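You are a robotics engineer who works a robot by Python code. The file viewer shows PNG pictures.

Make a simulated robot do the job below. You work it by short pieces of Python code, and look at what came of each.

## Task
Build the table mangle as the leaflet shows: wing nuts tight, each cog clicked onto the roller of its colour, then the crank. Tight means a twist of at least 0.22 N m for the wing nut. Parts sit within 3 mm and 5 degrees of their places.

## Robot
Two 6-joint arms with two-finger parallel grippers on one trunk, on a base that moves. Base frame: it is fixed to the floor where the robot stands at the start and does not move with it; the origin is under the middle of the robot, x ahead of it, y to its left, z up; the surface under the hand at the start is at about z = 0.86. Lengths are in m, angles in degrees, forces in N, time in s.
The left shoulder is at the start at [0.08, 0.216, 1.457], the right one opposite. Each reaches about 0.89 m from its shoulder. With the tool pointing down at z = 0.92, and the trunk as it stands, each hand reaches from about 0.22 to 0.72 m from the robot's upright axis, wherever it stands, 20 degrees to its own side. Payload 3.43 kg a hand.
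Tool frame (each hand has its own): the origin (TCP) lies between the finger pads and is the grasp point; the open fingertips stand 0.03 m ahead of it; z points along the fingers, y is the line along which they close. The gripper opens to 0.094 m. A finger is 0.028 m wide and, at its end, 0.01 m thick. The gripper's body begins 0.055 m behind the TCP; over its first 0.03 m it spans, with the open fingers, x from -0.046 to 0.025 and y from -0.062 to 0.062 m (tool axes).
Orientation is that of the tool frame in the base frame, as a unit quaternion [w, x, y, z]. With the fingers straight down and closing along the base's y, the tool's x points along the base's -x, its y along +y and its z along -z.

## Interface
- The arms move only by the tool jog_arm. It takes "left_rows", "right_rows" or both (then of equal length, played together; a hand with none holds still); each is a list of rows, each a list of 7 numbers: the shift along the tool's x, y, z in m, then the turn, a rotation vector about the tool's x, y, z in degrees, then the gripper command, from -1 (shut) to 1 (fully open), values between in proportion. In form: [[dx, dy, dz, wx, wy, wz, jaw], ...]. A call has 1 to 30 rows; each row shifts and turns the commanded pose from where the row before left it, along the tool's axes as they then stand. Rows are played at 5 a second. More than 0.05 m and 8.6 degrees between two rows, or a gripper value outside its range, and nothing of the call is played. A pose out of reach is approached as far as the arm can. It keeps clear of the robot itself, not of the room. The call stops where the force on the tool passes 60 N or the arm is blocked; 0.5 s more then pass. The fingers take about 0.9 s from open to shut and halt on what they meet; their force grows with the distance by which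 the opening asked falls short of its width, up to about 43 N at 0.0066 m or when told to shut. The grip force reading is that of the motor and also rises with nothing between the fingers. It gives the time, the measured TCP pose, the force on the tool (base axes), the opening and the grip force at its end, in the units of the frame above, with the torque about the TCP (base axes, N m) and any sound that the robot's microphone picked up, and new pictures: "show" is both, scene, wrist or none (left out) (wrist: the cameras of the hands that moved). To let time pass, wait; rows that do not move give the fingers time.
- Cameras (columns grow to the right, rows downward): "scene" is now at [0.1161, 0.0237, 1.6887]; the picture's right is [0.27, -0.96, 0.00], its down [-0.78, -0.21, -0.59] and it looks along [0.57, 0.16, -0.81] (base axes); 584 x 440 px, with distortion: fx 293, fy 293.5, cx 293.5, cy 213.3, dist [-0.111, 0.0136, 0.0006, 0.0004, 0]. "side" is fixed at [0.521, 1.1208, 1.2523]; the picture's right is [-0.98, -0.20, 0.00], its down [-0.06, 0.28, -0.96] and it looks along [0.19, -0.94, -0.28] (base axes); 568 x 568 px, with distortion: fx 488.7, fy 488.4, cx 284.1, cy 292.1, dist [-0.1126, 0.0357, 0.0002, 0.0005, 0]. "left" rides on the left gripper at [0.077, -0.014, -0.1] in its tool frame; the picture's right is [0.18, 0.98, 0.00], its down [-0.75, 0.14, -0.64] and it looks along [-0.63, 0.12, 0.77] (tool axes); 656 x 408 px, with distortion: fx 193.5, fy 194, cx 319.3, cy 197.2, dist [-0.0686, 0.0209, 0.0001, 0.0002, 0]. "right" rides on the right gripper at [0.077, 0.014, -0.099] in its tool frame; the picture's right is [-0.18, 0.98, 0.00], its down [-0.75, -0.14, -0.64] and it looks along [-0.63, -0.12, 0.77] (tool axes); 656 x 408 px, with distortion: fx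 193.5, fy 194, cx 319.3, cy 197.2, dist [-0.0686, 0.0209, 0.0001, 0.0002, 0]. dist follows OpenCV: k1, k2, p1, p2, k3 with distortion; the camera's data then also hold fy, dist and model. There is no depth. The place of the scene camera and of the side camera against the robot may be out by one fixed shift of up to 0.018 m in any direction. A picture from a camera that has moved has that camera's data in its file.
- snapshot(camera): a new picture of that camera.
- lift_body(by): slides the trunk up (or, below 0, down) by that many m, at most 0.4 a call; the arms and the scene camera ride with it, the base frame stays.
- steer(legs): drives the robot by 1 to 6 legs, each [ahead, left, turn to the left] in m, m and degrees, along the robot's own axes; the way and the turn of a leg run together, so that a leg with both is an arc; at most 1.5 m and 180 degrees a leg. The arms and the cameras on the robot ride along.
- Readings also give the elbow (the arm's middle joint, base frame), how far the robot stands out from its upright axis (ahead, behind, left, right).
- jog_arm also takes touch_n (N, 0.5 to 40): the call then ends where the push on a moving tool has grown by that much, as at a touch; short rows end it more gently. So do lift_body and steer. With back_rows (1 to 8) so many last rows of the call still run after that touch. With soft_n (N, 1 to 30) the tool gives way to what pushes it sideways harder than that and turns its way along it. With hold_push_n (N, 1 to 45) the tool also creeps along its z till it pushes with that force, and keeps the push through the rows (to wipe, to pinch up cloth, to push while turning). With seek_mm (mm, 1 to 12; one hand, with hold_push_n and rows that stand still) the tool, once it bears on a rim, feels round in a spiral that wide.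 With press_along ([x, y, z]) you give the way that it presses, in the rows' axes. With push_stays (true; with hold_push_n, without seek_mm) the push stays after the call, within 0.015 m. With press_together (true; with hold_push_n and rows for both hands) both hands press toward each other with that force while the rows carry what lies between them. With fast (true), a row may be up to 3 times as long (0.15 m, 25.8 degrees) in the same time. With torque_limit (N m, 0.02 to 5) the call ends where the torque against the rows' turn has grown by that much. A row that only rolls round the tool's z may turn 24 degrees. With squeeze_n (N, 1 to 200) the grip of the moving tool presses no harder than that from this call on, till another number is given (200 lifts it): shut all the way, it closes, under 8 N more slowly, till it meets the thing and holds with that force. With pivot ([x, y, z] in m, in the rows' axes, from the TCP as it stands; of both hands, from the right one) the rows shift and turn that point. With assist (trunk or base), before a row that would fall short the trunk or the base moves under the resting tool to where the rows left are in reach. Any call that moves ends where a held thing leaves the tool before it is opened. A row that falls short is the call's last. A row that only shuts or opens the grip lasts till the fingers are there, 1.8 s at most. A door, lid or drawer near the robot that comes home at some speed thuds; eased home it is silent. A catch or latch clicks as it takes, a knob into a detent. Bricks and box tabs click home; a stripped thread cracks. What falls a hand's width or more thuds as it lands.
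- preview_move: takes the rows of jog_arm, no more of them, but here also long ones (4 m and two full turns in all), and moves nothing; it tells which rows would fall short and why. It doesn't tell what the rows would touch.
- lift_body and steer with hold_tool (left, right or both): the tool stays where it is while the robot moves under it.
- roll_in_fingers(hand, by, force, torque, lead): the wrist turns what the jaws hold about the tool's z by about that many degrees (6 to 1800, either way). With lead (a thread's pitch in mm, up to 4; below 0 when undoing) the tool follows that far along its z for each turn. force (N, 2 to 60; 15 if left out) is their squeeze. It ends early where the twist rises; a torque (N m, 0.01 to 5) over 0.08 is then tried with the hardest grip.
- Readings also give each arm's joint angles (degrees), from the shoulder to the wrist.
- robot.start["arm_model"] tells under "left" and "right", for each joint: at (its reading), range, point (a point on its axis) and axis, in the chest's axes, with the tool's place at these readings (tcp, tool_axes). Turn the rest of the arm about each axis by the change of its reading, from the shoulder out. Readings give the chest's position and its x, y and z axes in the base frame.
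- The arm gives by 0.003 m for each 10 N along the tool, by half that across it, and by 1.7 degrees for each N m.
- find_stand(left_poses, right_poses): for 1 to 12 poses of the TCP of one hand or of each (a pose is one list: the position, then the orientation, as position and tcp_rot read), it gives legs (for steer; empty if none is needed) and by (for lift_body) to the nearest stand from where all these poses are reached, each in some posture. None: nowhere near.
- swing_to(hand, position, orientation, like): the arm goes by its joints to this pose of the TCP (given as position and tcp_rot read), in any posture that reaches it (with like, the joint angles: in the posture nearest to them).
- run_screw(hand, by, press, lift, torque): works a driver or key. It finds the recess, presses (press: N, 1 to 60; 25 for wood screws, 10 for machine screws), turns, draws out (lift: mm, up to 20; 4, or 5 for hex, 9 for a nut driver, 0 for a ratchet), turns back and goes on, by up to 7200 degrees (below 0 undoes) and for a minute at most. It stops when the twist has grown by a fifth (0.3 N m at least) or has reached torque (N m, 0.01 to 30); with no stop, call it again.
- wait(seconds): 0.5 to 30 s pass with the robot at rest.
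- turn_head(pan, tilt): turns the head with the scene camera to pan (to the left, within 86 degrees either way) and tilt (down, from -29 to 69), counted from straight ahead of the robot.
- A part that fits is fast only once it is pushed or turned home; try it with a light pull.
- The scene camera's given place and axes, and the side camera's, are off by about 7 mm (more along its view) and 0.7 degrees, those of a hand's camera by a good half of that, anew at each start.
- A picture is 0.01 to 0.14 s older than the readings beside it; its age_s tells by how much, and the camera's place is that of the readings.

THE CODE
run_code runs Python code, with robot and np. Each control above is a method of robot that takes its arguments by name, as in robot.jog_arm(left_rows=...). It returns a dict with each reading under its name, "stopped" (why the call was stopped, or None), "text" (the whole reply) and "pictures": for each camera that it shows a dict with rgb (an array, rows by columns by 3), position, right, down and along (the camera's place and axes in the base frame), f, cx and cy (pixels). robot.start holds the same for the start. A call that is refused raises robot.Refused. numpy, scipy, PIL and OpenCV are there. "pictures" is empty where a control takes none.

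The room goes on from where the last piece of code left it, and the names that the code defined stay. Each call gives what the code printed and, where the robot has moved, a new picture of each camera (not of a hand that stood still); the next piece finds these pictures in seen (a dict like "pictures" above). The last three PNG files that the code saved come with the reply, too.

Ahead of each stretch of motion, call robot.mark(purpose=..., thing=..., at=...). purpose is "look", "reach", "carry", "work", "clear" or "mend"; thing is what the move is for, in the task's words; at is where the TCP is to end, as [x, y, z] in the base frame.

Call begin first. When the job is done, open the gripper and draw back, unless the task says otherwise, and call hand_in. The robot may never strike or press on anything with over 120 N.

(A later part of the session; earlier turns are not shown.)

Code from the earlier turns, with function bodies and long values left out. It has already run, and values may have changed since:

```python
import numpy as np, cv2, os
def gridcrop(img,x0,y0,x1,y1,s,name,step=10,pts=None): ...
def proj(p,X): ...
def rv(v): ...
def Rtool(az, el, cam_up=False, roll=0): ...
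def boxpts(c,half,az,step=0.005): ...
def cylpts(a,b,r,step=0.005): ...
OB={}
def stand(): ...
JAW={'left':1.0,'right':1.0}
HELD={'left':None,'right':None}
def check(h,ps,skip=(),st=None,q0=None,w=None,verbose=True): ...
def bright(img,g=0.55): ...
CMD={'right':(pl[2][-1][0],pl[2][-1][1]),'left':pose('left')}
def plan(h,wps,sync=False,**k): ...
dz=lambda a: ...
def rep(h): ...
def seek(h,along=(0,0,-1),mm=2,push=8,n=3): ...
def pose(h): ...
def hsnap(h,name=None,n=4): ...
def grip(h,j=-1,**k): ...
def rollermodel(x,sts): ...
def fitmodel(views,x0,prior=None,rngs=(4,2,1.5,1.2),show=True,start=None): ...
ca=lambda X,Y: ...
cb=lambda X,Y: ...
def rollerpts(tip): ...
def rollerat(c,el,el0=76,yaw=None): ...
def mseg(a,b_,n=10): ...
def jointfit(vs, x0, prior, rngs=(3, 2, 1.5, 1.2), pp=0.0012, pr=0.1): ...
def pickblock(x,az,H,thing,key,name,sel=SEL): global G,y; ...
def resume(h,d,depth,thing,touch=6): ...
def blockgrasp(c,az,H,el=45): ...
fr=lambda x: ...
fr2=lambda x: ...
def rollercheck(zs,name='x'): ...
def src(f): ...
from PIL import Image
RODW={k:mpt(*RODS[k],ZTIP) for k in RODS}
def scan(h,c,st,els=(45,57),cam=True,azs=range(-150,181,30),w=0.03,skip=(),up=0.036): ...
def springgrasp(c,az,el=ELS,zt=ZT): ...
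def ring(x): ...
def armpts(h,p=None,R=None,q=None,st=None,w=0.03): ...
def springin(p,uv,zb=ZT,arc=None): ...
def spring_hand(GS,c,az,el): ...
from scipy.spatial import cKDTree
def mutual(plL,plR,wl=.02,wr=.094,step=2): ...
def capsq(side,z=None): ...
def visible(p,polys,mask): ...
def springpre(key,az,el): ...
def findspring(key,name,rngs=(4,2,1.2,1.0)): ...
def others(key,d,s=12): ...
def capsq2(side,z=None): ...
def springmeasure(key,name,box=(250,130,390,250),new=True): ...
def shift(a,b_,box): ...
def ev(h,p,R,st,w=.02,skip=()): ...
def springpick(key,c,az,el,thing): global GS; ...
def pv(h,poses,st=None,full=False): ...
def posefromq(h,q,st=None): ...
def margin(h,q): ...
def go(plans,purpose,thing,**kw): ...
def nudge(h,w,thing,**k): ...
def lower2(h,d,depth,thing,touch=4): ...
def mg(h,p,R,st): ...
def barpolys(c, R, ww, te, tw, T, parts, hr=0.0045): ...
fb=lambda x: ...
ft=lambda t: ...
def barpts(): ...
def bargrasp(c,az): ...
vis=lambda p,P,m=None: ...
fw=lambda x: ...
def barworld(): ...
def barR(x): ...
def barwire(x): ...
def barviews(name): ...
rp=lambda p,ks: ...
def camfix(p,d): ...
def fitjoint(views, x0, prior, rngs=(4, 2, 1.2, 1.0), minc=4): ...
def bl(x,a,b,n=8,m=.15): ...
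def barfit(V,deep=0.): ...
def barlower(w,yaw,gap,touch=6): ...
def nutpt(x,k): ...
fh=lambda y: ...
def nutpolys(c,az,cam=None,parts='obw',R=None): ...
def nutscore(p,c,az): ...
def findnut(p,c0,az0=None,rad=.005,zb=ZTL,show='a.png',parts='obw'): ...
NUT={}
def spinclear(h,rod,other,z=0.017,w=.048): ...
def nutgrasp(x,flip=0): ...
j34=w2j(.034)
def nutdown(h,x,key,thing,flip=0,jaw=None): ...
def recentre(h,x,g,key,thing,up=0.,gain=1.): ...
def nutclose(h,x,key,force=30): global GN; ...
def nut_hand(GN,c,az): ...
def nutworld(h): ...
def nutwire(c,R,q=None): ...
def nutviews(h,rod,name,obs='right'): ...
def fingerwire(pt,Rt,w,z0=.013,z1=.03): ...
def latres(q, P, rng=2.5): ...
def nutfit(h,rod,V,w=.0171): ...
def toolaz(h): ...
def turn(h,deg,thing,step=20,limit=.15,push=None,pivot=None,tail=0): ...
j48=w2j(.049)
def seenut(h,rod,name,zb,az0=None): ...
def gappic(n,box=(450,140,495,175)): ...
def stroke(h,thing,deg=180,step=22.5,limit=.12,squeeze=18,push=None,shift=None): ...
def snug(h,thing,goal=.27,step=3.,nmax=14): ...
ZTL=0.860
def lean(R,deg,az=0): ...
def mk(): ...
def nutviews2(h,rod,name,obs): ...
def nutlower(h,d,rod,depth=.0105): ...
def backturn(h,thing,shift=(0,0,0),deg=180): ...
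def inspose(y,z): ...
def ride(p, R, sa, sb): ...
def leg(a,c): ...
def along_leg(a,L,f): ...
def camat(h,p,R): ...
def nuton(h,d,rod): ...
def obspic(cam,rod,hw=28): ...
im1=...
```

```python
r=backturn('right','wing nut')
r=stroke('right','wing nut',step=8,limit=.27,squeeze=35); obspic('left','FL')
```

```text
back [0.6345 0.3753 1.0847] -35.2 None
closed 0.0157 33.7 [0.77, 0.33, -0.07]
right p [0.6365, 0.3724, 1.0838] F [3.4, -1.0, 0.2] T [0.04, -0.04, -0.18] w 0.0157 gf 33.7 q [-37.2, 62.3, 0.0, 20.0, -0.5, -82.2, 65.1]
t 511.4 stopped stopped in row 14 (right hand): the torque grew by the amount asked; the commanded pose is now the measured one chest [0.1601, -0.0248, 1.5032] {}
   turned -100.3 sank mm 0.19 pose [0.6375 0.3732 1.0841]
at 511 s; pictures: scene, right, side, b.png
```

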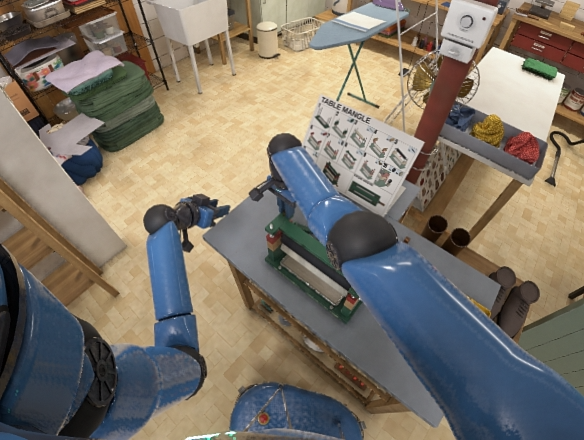

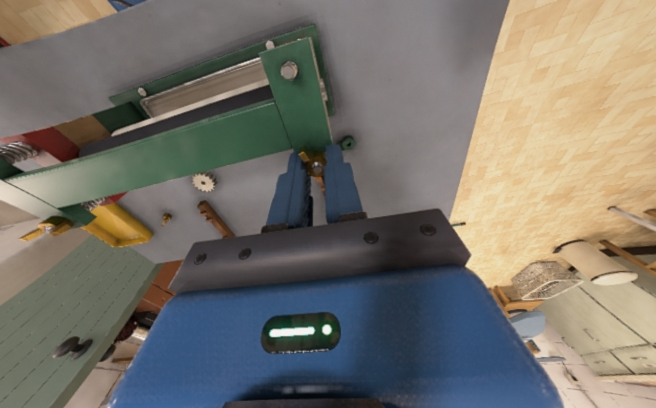

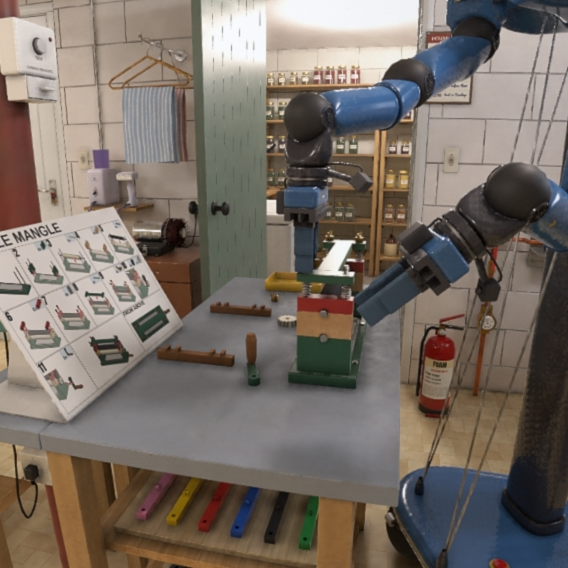

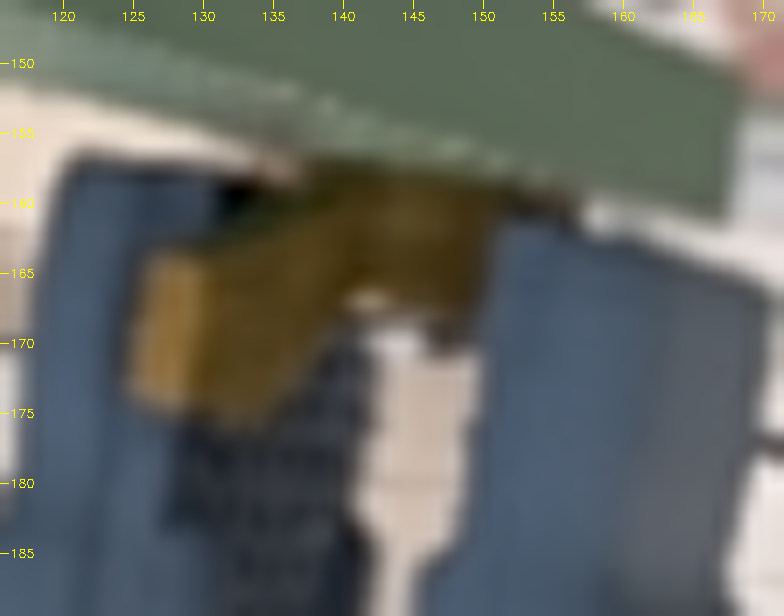

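```python
o=snug('right','wing nut',nmax=4)
HELD['right']=None; wa=toolaz('right')+24; print(wa)
OB['nutFL']=np.r_[cylpts(np.r_[RODW['FL'][:2],1.051],np.r_[RODW['FL'][:2],1.0615],.009,.003),boxpts([0,0,0],[.02,.003,.0075],0,.003)@rv([0,0,wa]).T+np.r_[RODW['FL'][:2],1.064]]
x=NUT['R1'].copy(); pg,Rg=nutgrasp(x,180); pre=pg+dz(.045)
def mk():
    p0,R0=pose('right'); a0=toolaz('right'); a1=x[3]; f=lambda t:Rtool(a0+(a1-a0)*t,90)
    wps=[(p0+dz(.045),R0,j48,0.10),((0.69,0.24,1.125),lean(f(.3),6,45),j34,0.2),((0.755,0.07,1.05),lean(f(.65),5,25),j34,0.2),(pre+dz(.02),f(.95),j34,0.18),(pre,Rg,j34,0.12)]
    j=JAW['right']; JAW['right']=j48; pl=plan('right',wps,sync=True,om=42); JAW['right']=j; return pl
pl=mk(); check('right',pl[2][3:]); print(pv('right',[(a,b_) for a,b_,c in pl[2]]))
```

```text
512.1 q7 66.8 T [0.01, -0.01, 0.32] F [2.6, -1.6, 0.8] w 0.0157 None []
17.941278019459414
right rows 19 ikerr 0.0000 margin 7 maxdq 23 q [7, 22, 0, 68, 0, -90, -113] [(22, 'f+', 'nutFL', 0), (29, 'f+', 'R1', 18), (29, 'f+', 'rodFL', 0), (44, 'f+', 'TOP', 0), (46, 'f+', 'table', 18)]
ok
at 512 s; pictures: scene, side
```

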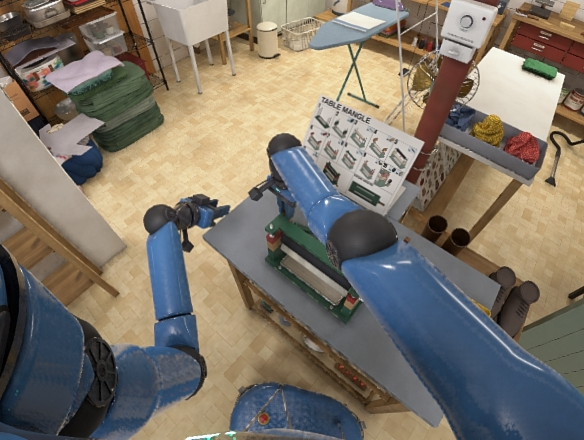

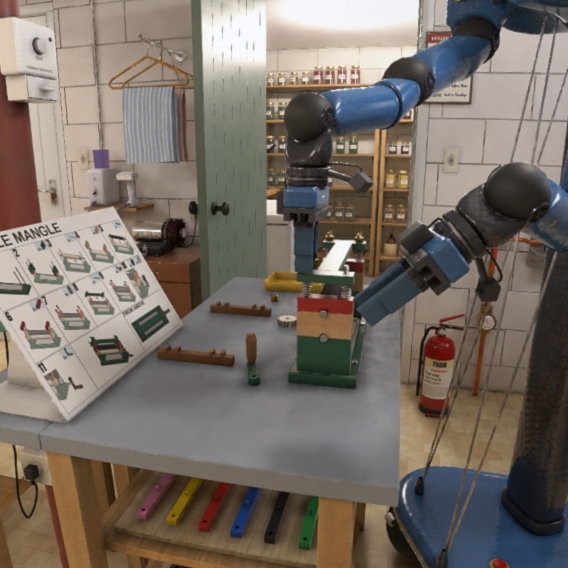

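```python
robot.mark(purpose='clear',thing='wing nut',at=pose('right')[0].tolist()); r=grip('right',j48)
pl=mk(); r=go({'right':pl},'reach','wing nut')
if r is not None:
    p=hsnap('right','R1_pre',n=6); x=findnut(p,x,az0=x[3],rad=.003,zb=ZTL); print(x)
```

```text
right p [0.6343, 0.3735, 1.0843] F [0.7, 0.0, -0.2] T [0.03, 0.01, -0.01] w 0.0489 gf 0.1 q [-37.3, 62.7, 0.0, 19.0, -0.6, -81.7, 67.4]
t 513.0 stopped None chest [0.1588, -0.0256, 1.505] {'left_mean force': [0.09, 0.15, 0.04], 'right_mean force': [1.17, -0.19, 0.18]}
right p [0.7826, -0.0555, 0.9348] F [0.7, 0.1, -0.2] T [-0.01, -0.04, -0.01] w 0.0341 gf 0.0 q [7.2, 21.6, 0.0, 67.6, 0.1, -89.1, -112.5]
t 517.8 stopped None chest [0.1588, -0.0257, 1.505] {}
   right cam [ 0.783  -0.0554  0.9354] err mm [-0.8 -1.1 -2.1] rot [ 0.07 -0.14 -0.25]
fit [  0.7841  -0.0541   0.86   128.4793] n 72 med res px 0.21 sd [0.0001 0.0001 0.0001 0.2329]
[  0.7841  -0.0541   0.86   128.4793]
at 518 s; pictures: scene, right, side, a.png
```

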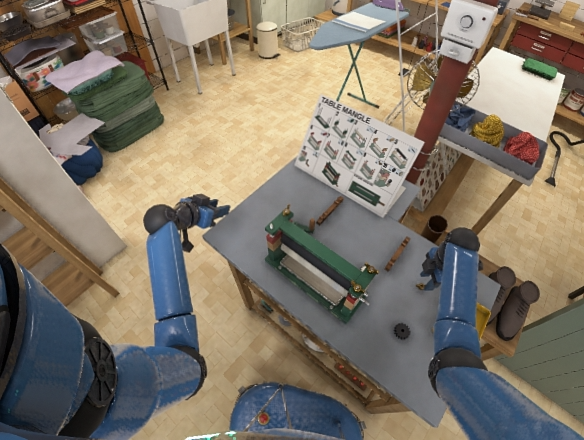

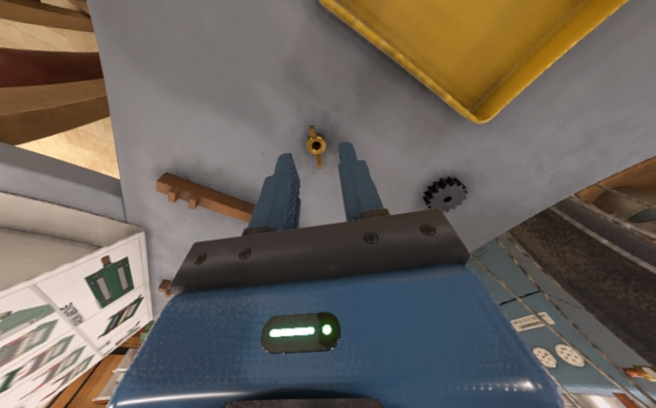

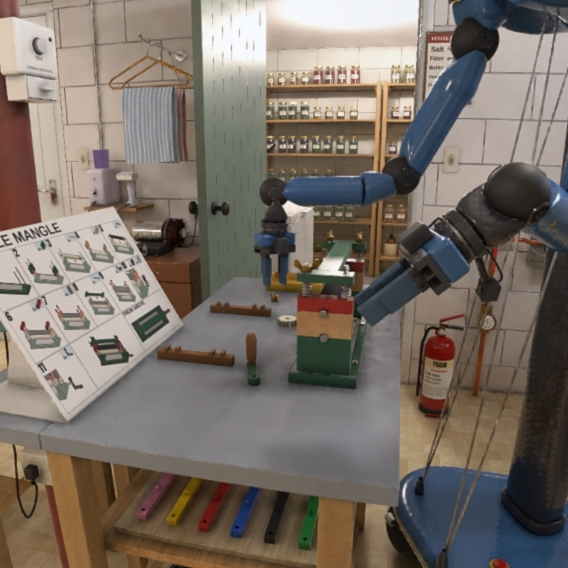

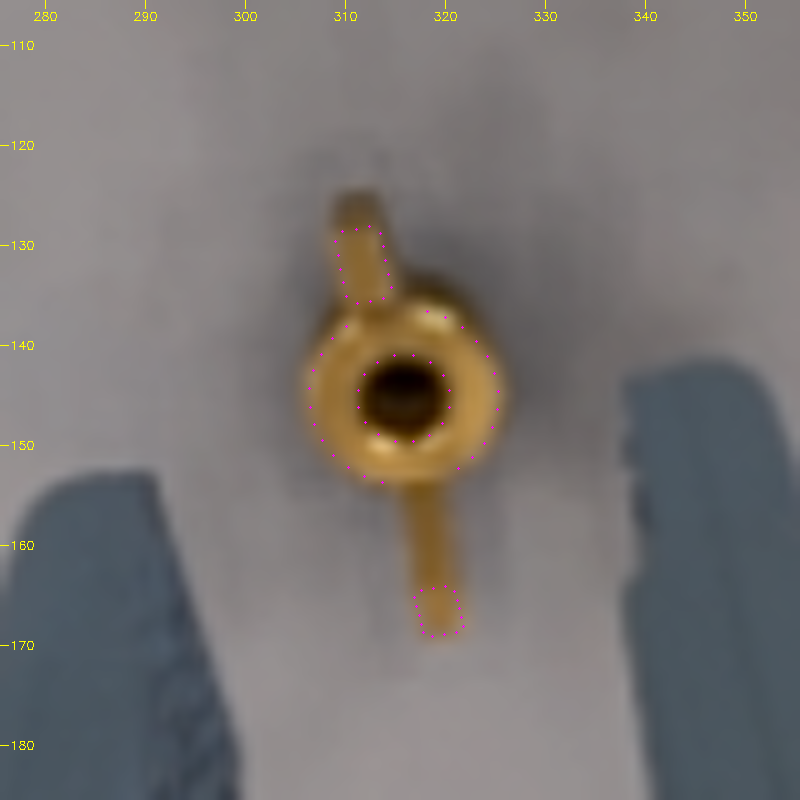

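```python
x,g=nutdown('right',x,'R1','wing nut',flip=180)
if np.abs(g[:2]).max()<.0016 and .0305<g[2]<.0345:
    robot.mark(purpose='reach',thing='wing nut',at=pose('right')[0].tolist()); nutclose('right',x,'R1')
    pe,Re=nut_hand(GN,RODW['NL']+dz(.005),222); p0,R0=pose('right'); a0=toolaz('right')
    wps=[(p0+dz(.035),R0,None,0.12),((0.745,0.06,1.07),lean(Rtool(a0+28,90),5,25),None,0.2),((0.66,0.23,1.135),lean(Rtool(a0+62,90),9,45),None,0.2),(pe+dz(.018),Re,None,0.14),(pe,Re,None,0.05)]
    pl=plan('right',wps,sync=True,om=40); check('right',pl[2],skip=('R1','table','rodNL')); print(pv('right',[(a,b_) for a,b_,c in pl[2]]))
```

```text
right rows 6 ikerr 0.0000 margin 27 maxdq 3 q [7, 24, 0, 56, 0, -80, -112] [(1, 'f+', 'table', 5), (50, 'f+b', 'tray', 5), (92, 'f-', 'rack', 0)]
right p [0.7836, -0.0538, 0.8913] F [0.5, 0.7, -0.6] T [0.03, -0.01, -0.02] w 0.0341 gf 0.1 q [7.0, 23.6, 0.0, 56.8, 0.1, -80.2, -112.4]
t 519.2 stopped None chest [0.1589, -0.0257, 1.505] {}
   right cam [ 0.7839 -0.0536  0.8922] err mm [-0.2  0.4 -0.3] rot [ 0.08 -0.18  0.35]
fit [  0.7842  -0.0537   0.86   129.3649] n 70 med res px 0.25 sd [0.0001 0.0001 0.0001 0.2077]
nut base in tool mm [ 0.22 -0.08 32.2 ] wing angle 0.5
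right p [0.7838, -0.0536, 0.8915] F [0.3, -0.7, 0.8] T [-0.01, -0.01, 0.01] w 0.0169 gf 29.3 q [7.0, 23.7, 0.0, 56.5, 0.1, -80.2, -112.3]
t 520.7 stopped None chest [0.159, -0.0256, 1.5045] {'left_mean force': [-0.03, -0.11, 0.12], 'right_mean force': [-0.34, -0.15, 0.35]}
fit [  0.7837  -0.0535   0.8599 130.2403] n 48 med res px 0.34 sd [0.0001 0.0001 0.0001 0.206 ]
held: nut base in tool mm [-0.16  0.22 32.01]
nut tilt in hand [-0.04  0.05]
right rows 23 ikerr 0.0000 margin 4 maxdq 7 q [-42, 50, 0, 48, 0, -98, -156] [(20, 'held', 'TOP', 22), (26, 'f+', 'nutFL', 18), (36, 'held', 'spNL', 22), (43, 'f+', 'rodFL', 22), (62, 'f+b', 'tray', 0)]
ok
at 521 s; pictures: scene, right, side, a.png
```

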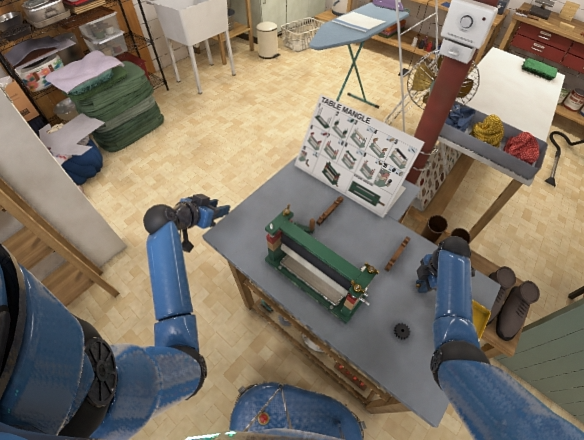

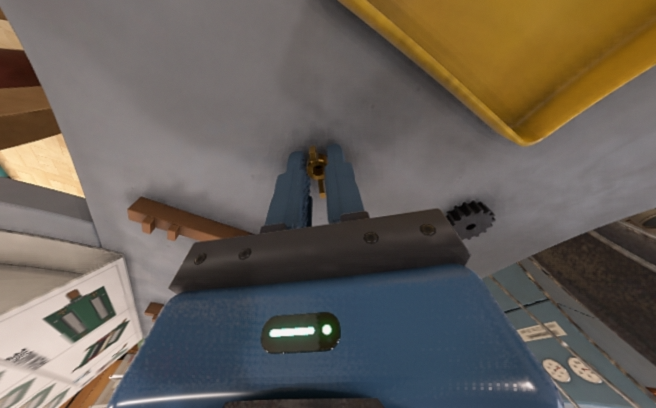

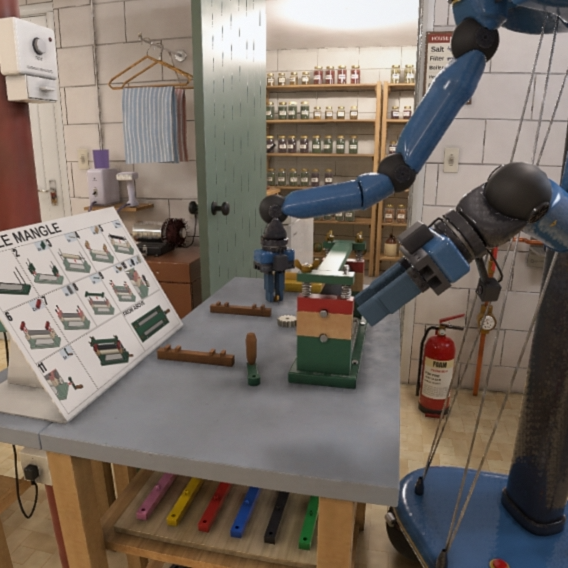

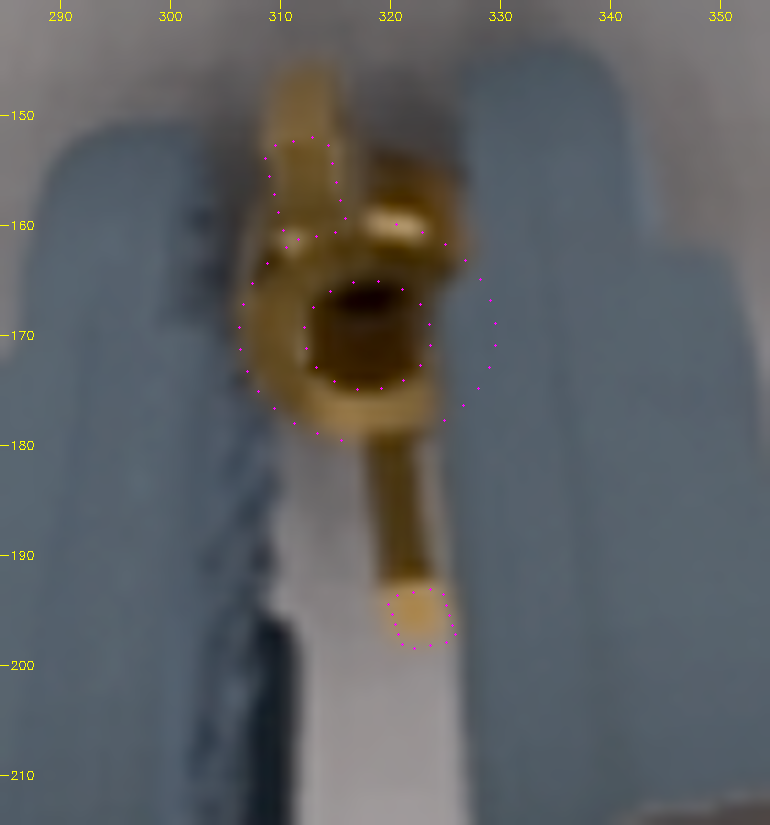

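```python
print('arm' in OB)
r=go({'right':pl},'carry','wing nut')
V=nutviews2('right','NL','R1_hover','left')
```

```text
True
right p [0.5739, 0.3753, 1.1028] F [0.5, 0.0, -0.7] T [-0.03, -0.02, -0.01] w 0.0169 gf 28.8 q [-42.0, 50.4, 0.0, 47.6, 0.4, -97.9, -156.2]
t 525.7 stopped None chest [0.1592, -0.0254, 1.5045] {}
   right cam [0.5747 0.3758 1.1039] err mm [2.3 0.4 2.4] rot [ 0.18  0.32 -0.2 ]
nut base - tip by pose mm [2.17 0.49 7.43]
side px per mm x,y,z [[-0.63, -0.03], [-0.05, 0.14], [0.02, -0.62]]
obs px per mm x,y,z [[1.14, 0.19], [1.67, 0.25], [-0.21, 1.3]]
at 526 s; pictures: scene, right, side, b.png, a.png
```

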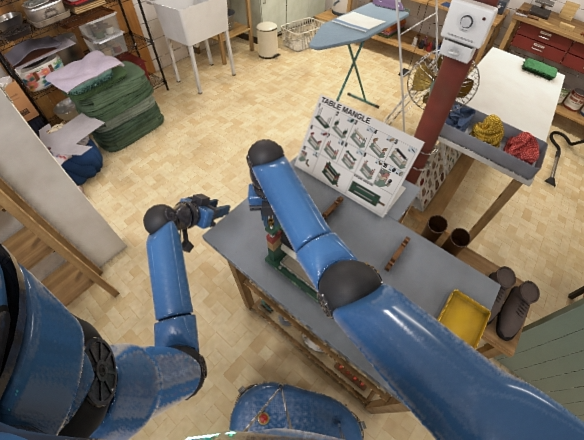

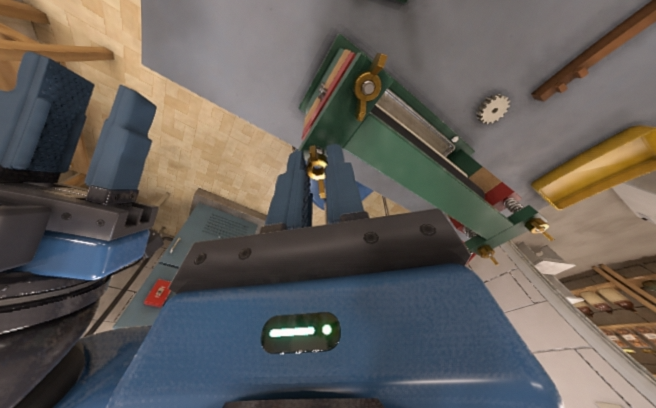

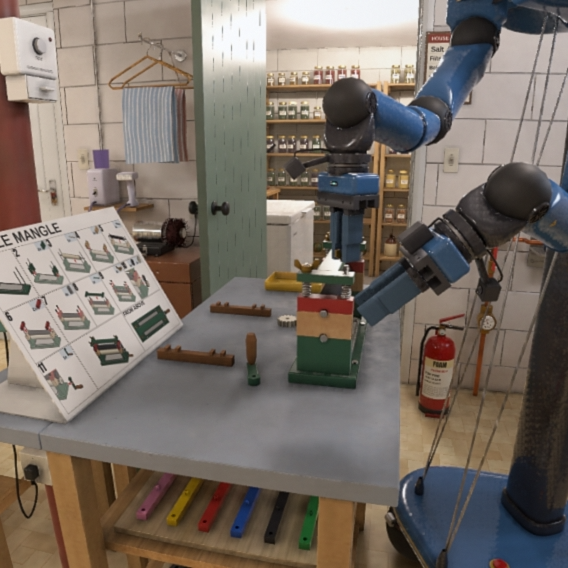

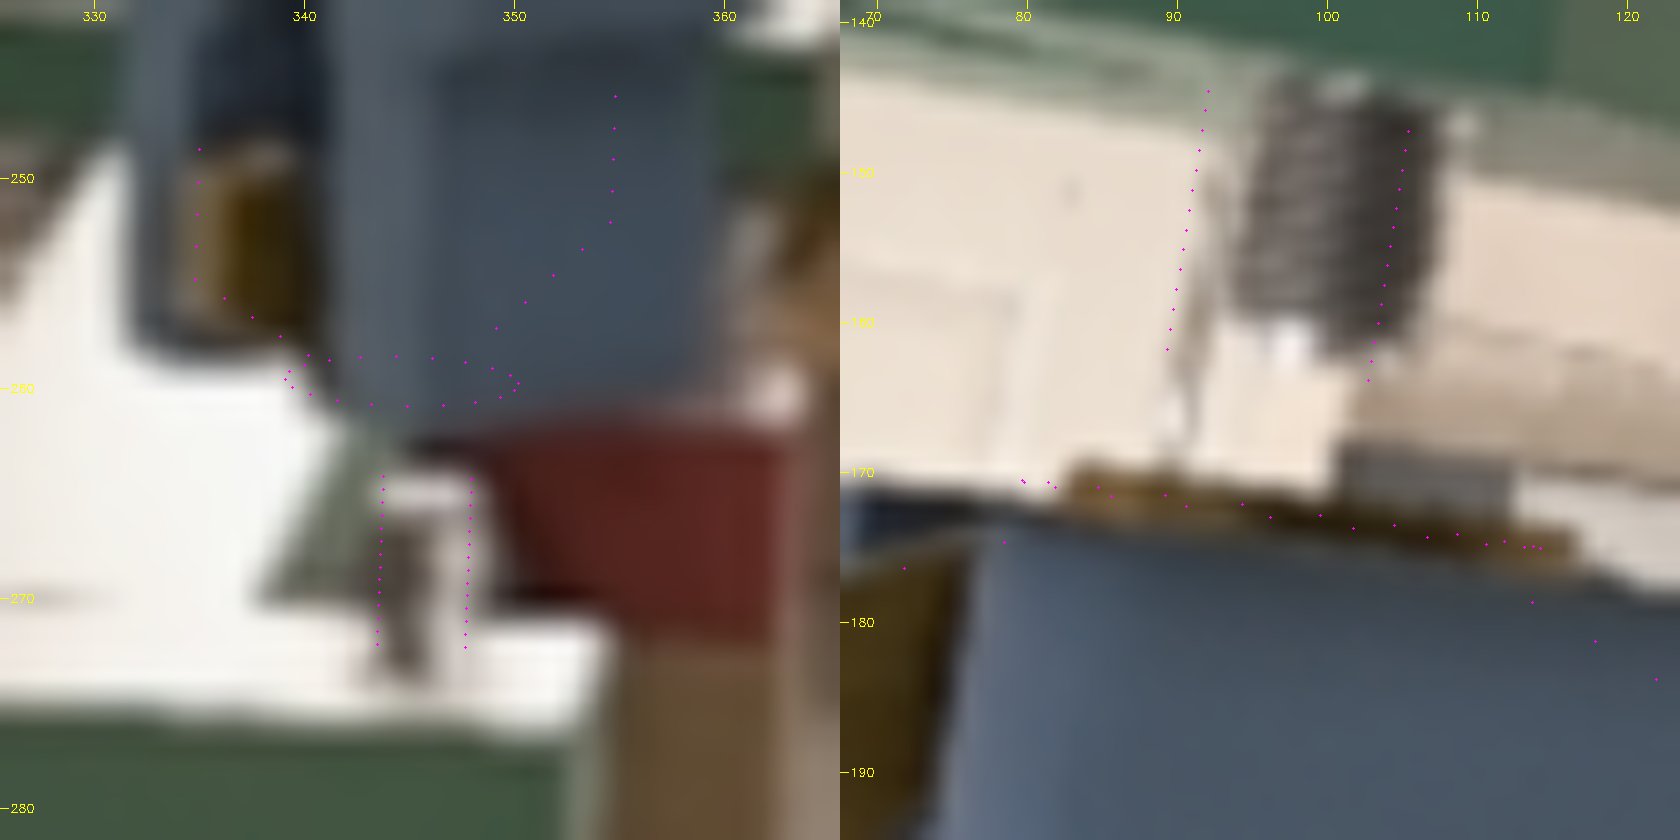

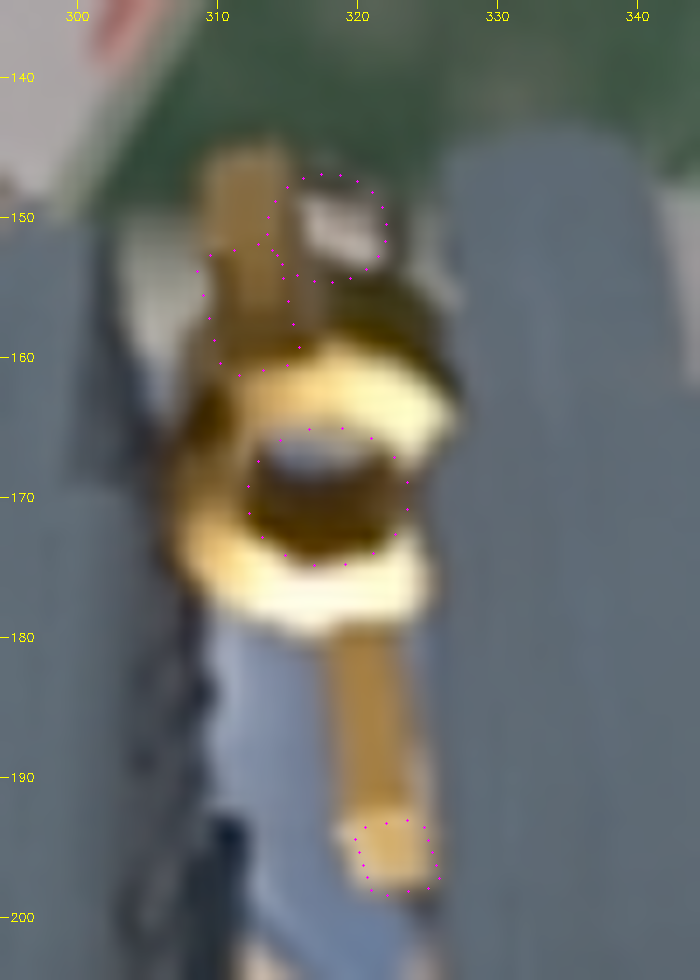

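```python
b=nuton('right',np.array([.0009,.0005,.0075]),'NL'); obspic('left','NL')
```

```text
right p [0.5734, 0.3756, 1.097] F [-1.3, 0.4, 0.3] T [-0.01, 0.0, -0.01] w 0.0169 gf 28.8 q [-42.1, 50.4, 0.0, 46.4, 0.4, -96.8, -156.2]
t 527.6 stopped stopped in row 7 (right hand): the force on the tool changed by as much as was asked; the commanded pose now lies on the row's line, as far along as the tool got chest [0.1589, -0.0257, 1.5044] {}
   right cam [0.5741 0.3764 1.0976] err mm [2.7 1.5 0. ] rot [ 0.15  0.34 -0.17]
nut base below tip mm -1.2
right p [0.572, 0.3739, 1.087] F [-0.5, -0.4, -0.1] T [-0.04, 0.01, -0.01] w 0.0169 gf 29.2 q [-42.1, 50.3, 0.0, 44.8, 0.4, -95.3, -156.2]
t 530.9 stopped stopped in row 3 (right hand): it sank and bears again, or is held from two sides; the commanded pose is now the measured one chest [0.159, -0.0256, 1.5044] {'left_mean force': [-0.06, 0.09, -0.04], 'right_mean force': [-1.0, -0.93, 1.51], 'the right tool went since the first touch': [-0.0009, -0.0003, -0.0098]}
   right cam [0.5731 0.3748 1.0877] err mm [ 1.7 -0.  -9.9] rot [ 0.02  0.44 -0.2 ]
after feeling: below tip mm 8.7
at 531 s; pictures: scene, right, side, b.png
```

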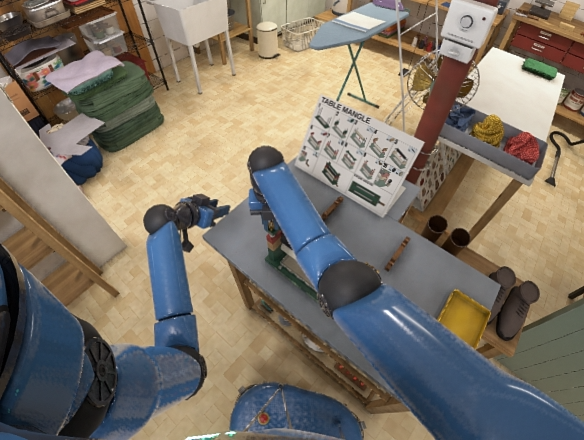

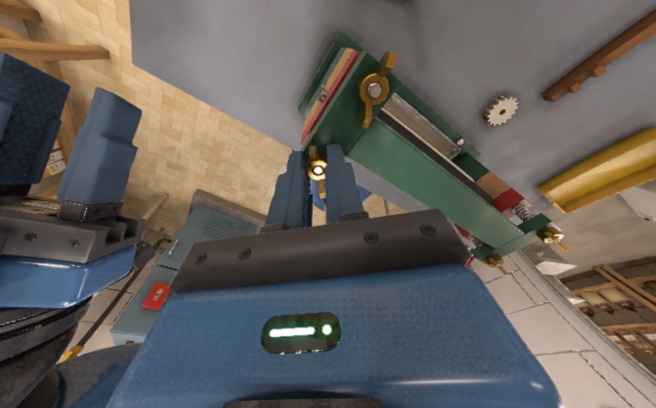

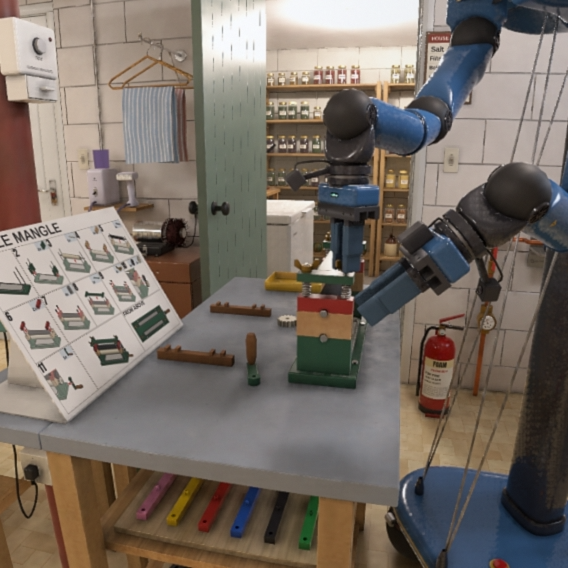

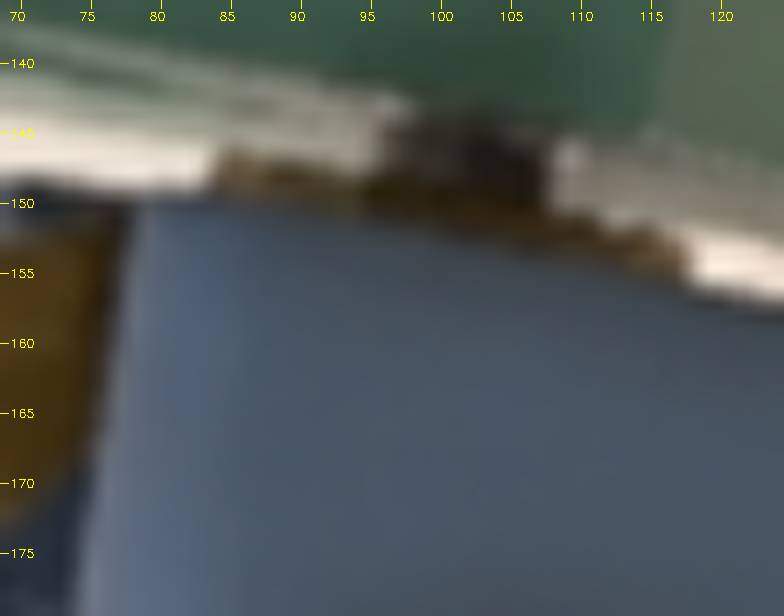

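```python
st=stand(); p0,R0=pose('right'); tr=cKDTree(armpts('left',*pose('left'),w=.034))
print([round(tr.query(armpts('right',p0,Rtool(az,90),w=.049))[0].min()*1000) for az in range(222,-80,-25)])
p=hsnap('right',n=6); xf=findnut(p,RODW['FL'],az0=18,rad=.002,zb=1.051,parts='ow',show='c.png'); print(xf)
tip=xf[:2]-.02*np.array([np.cos(np.radians(xf[3])),np.sin(np.radians(xf[3]))]); print('FL wing tip from TCP mm',np.linalg.norm(tip-p0[:2])*1000)
r=turn('right',300,'wing nut',push=3,pivot=[0,0,0.0])
x,g=seenut('right','NL','R1_s1',pose('right')[0][2]-0.032); obspic('left','NL')
```

```text
[63, 59, 61, 71, 78, 65, 63, 62, 60, 66, 45, 45, 64]
fit [ 0.6362  0.3731  1.051  16.3434] n 56 med res px 0.28 sd [0.     0.     0.0001 0.1566]
[ 0.6362  0.3731  1.051  16.3434]
FL wing tip from TCP mm 44.53468254502375
right p [0.5703, 0.3751, 1.0865] F [-2.9, -1.6, 2.3] T [0.0, 0.02, 0.01] w 0.0169 gf 29.1 q [-42.1, 50.2, 0.0, 44.7, 0.5, -95.0, 143.8]
t 534.7 stopped None chest [0.1578, -0.0265, 1.5053] {}
   turned -300.0 sank mm 0.72 pose [0.5719 0.3747 1.087 ]
fit [  0.5718   0.3752   1.055  -76.7333] n 45 med res px 0.20 sd [0.0001 0.0001 0.0001 0.1788]
nut base in tool mm [ 0.35  0.17 31.99] wing angle 1.4
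at 535 s; pictures: scene, right, side, c.png, a.png, b.png
```

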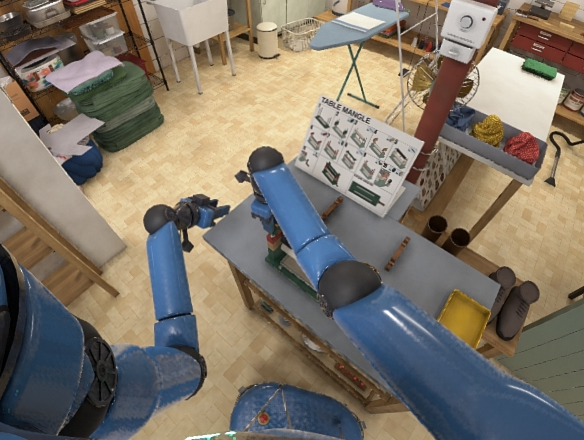

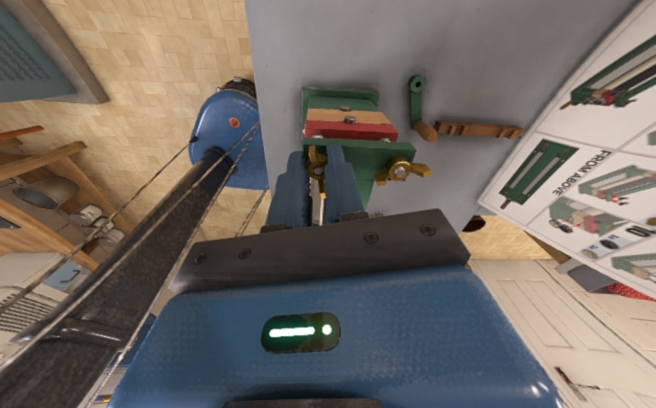

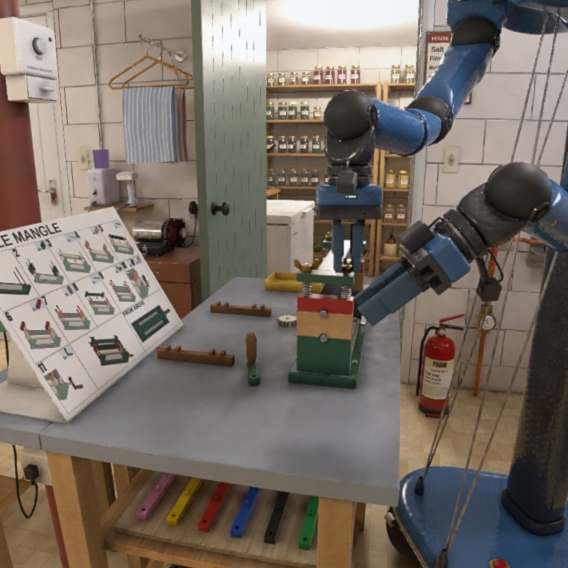

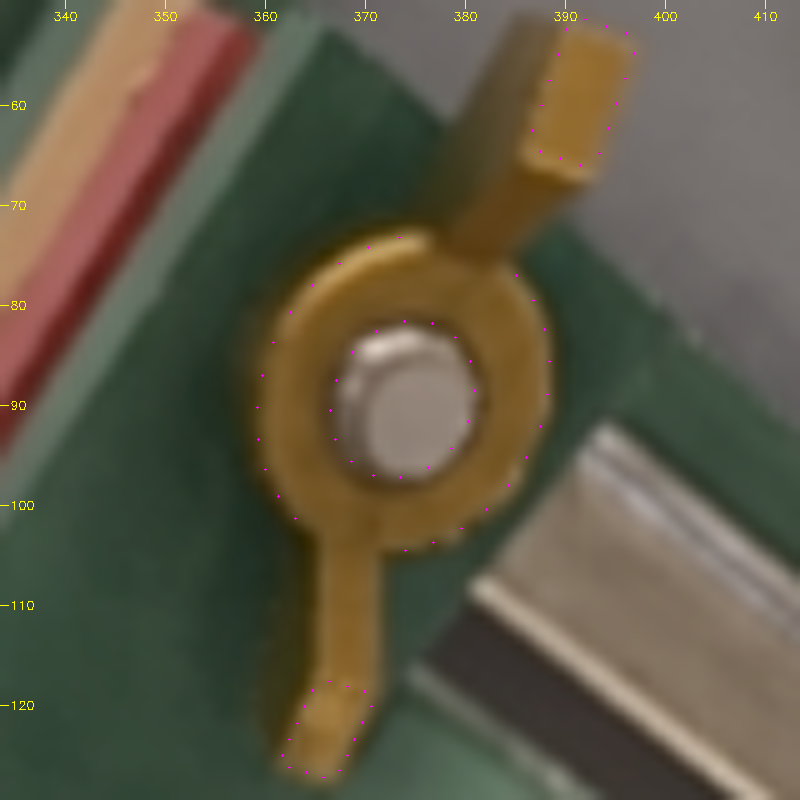

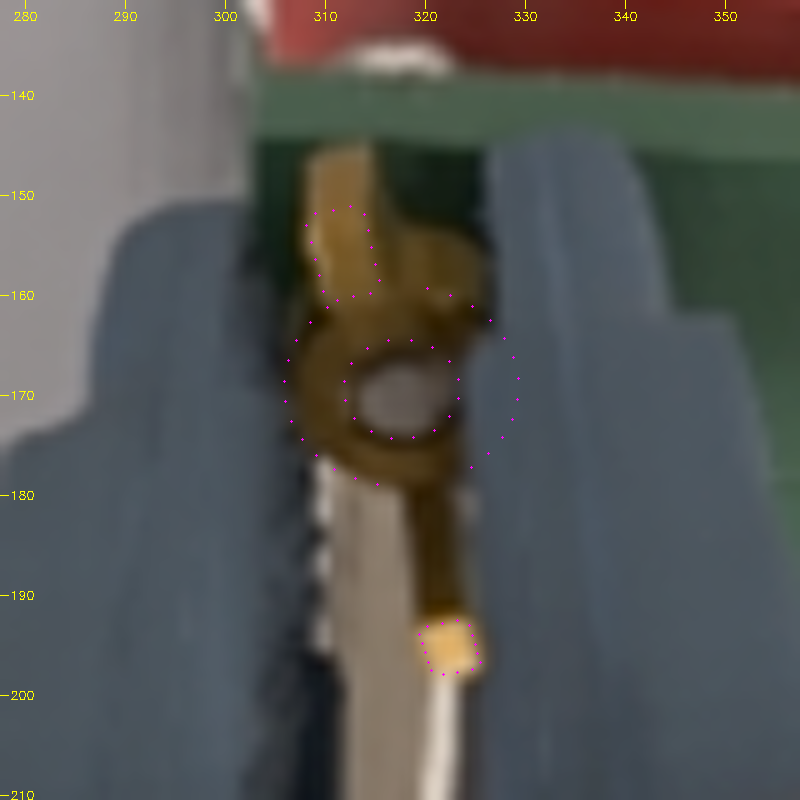

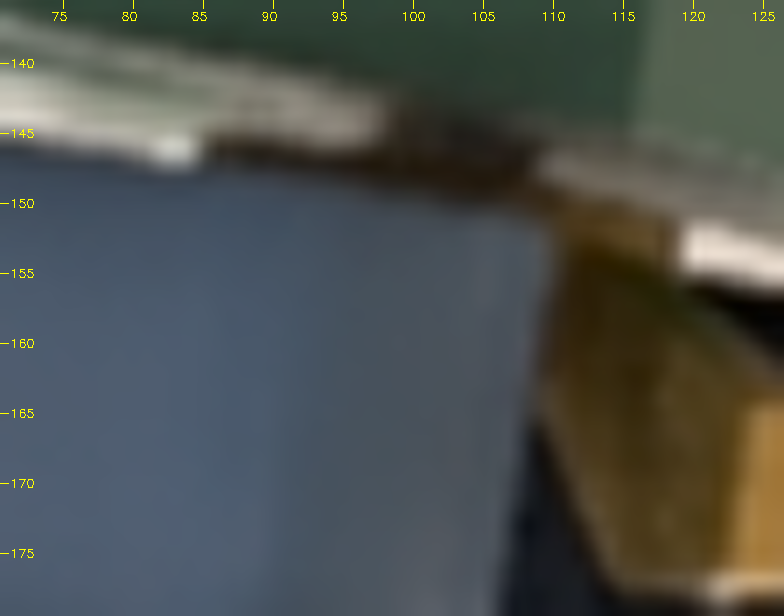

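```python
for i in range(4):
    z=pose('right')[0][2]
    sh=np.array([-.0006,-.0003,0]) if i==0 else (dz(-.0006) if z>1.0852 else np.zeros(3))
    r=backturn('right','wing nut',shift=sh)
    if r['stopped']: break
    r=stroke('right','wing nut')
    if r['stopped']: break
x,g=seenut('right','NL','R1_s2',1.0512,az0=toolaz('right')+12); obspic('left','NL')
```

```text
back [0.5719 0.3754 1.0857] -36.2 None
closed 0.017 16.7 [-0.42, 0.16, 0.38]
right p [0.5723, 0.3736, 1.084] F [0.2, -3.5, 0.8] T [-0.1, -0.07, 0.05] w 0.017 gf 16.0 q [-42.1, 50.1, 0.0, 44.7, 0.4, -95.2, 144.0]
t 542.6 stopped None chest [0.1573, -0.0256, 1.5043] {}
   turned -179.9 sank mm 0.34 pose [0.572  0.3739 1.0851]
back [0.5731 0.3757 1.0852] -36.2 None
closed 0.0171 15.0 [-0.34, 0.1, 0.11]
right p [0.572, 0.3727, 1.0844] F [-0.7, -4.7, 0.4] T [-0.13, 0.12, 0.03] w 0.0163 gf 15.8 q [-42.2, 50.1, 0.0, 44.6, 0.2, -95.1, 144.1]
t 549.7 stopped None chest [0.1575, -0.0267, 1.5033] {}
   turned -180.3 sank mm 1.63 pose [0.5721 0.3728 1.0842]
back [0.5732 0.3747 1.0854] -36.1 None
closed 0.0162 16.5 [-0.22, 0.1, 0.15]
right p [0.5715, 0.3736, 1.0841] F [-1.0, -3.9, -0.2] T [-0.03, -0.01, 0.03] w 0.0162 gf 15.7 q [-42.2, 50.0, 0.0, 44.7, 0.3, -95.0, 144.3]
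t 557.8 stopped None chest [0.1577, -0.0264, 1.5039] {}
   turned -180.4 sank mm 1.2 pose [0.5717 0.3735 1.0843]
back [0.5721 0.3751 1.085 ] -36.2 None
closed 0.0161 16.4 [-0.31, 0.11, -0.17]
right p [0.5723, 0.3737, 1.0844] F [-2.2, -5.5, -0.8] T [-0.13, -0.03, 0.01] w 0.016 gf 17.1 q [-42.1, 50.3, 0.0, 44.2, 0.5, -94.9, 143.8]
t 565.2 stopped None chest [0.1575, -0.0264, 1.5054] {}
   turned -180.1 sank mm 1.24 pose [0.5722 0.3739 1.085 ]
fit [  0.5703   0.3745   1.0512 -60.8262] n 32 med res px 0.20 sd [0.0001 0.0001 0.0001 0.3433]
nut base in tool mm [ 0.92 -1.33 33.86] wing angle 17.3
at 565 s; pictures: scene, side, a.png, b.png
```

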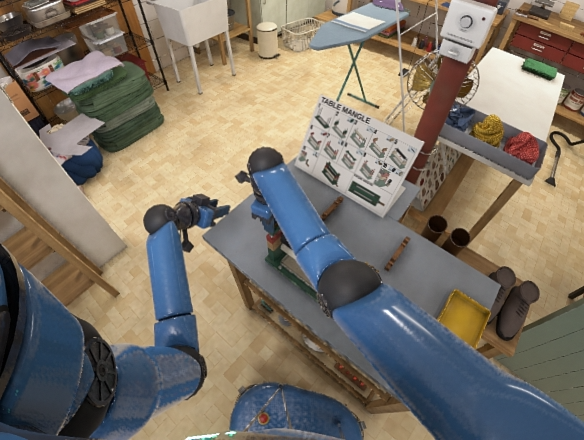

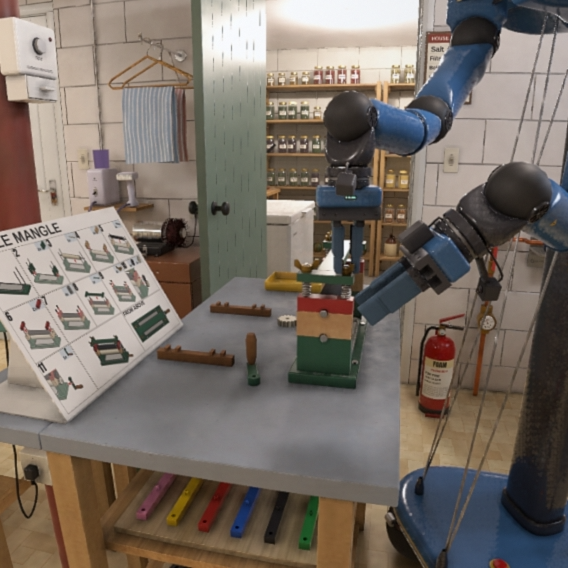

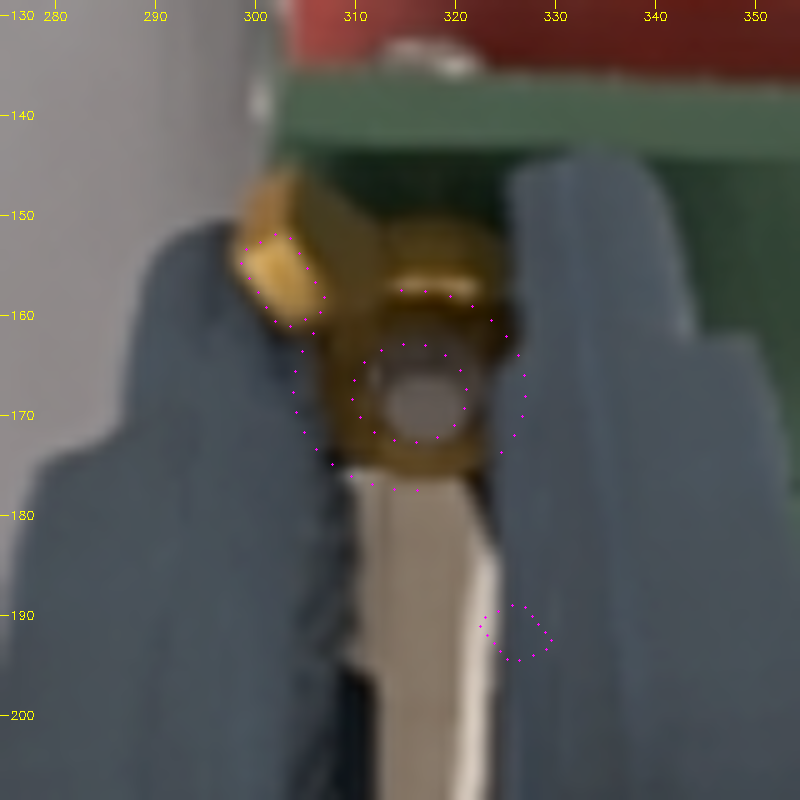

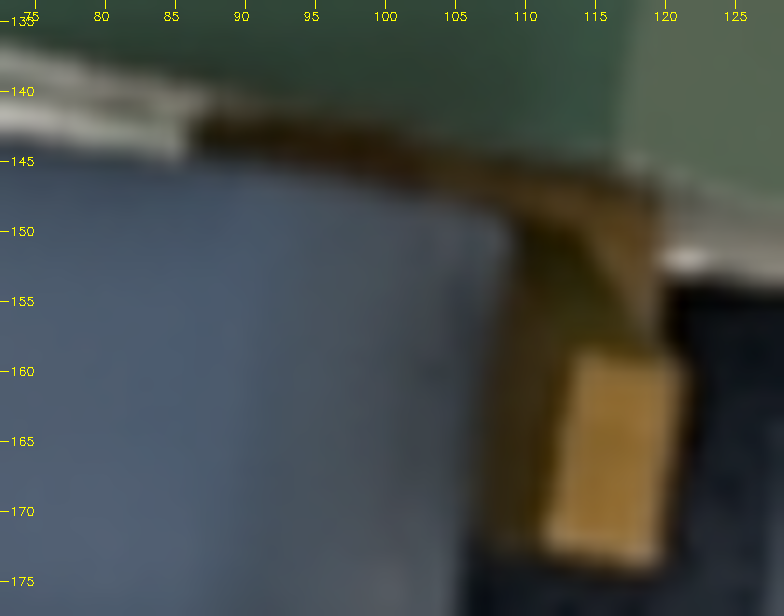

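```python
r=backturn('right','wing nut')
r=stroke('right','wing nut',step=8,limit=.27,squeeze=35)
if r['stopped'] and 'torque' in r['stopped']: o=snug('right','wing nut',nmax=4)
obspic('left','NL')
```

```text
back [0.5724 0.3751 1.0855] -36.1 None
closed 0.0158 33.9 [-0.89, 0.17, 0.25]
right p [0.5719, 0.3737, 1.0852] F [-1.4, -1.4, -0.2] T [-0.03, -0.03, -0.26] w 0.0158 gf 33.3 q [-42.1, 50.2, 0.0, 44.5, 0.4, -94.9, 71.3]
t 573.8 stopped stopped in row 15 (right hand): the torque grew by the amount asked; the commanded pose is now the measured one chest [0.158, -0.0255, 1.5042] {}
   turned -107.5 sank mm 0.44 pose [0.5723 0.3743 1.0851]
574.5 q7 73.5 T [0.0, -0.02, 0.24] F [0.5, -0.7, 1.0] w 0.0158 None []
575.1 q7 76.0 T [-0.03, -0.02, 0.4] F [-0.7, -1.3, -0.2] w 0.0158 None []
at 575 s; pictures: scene, right, side, b.png
```

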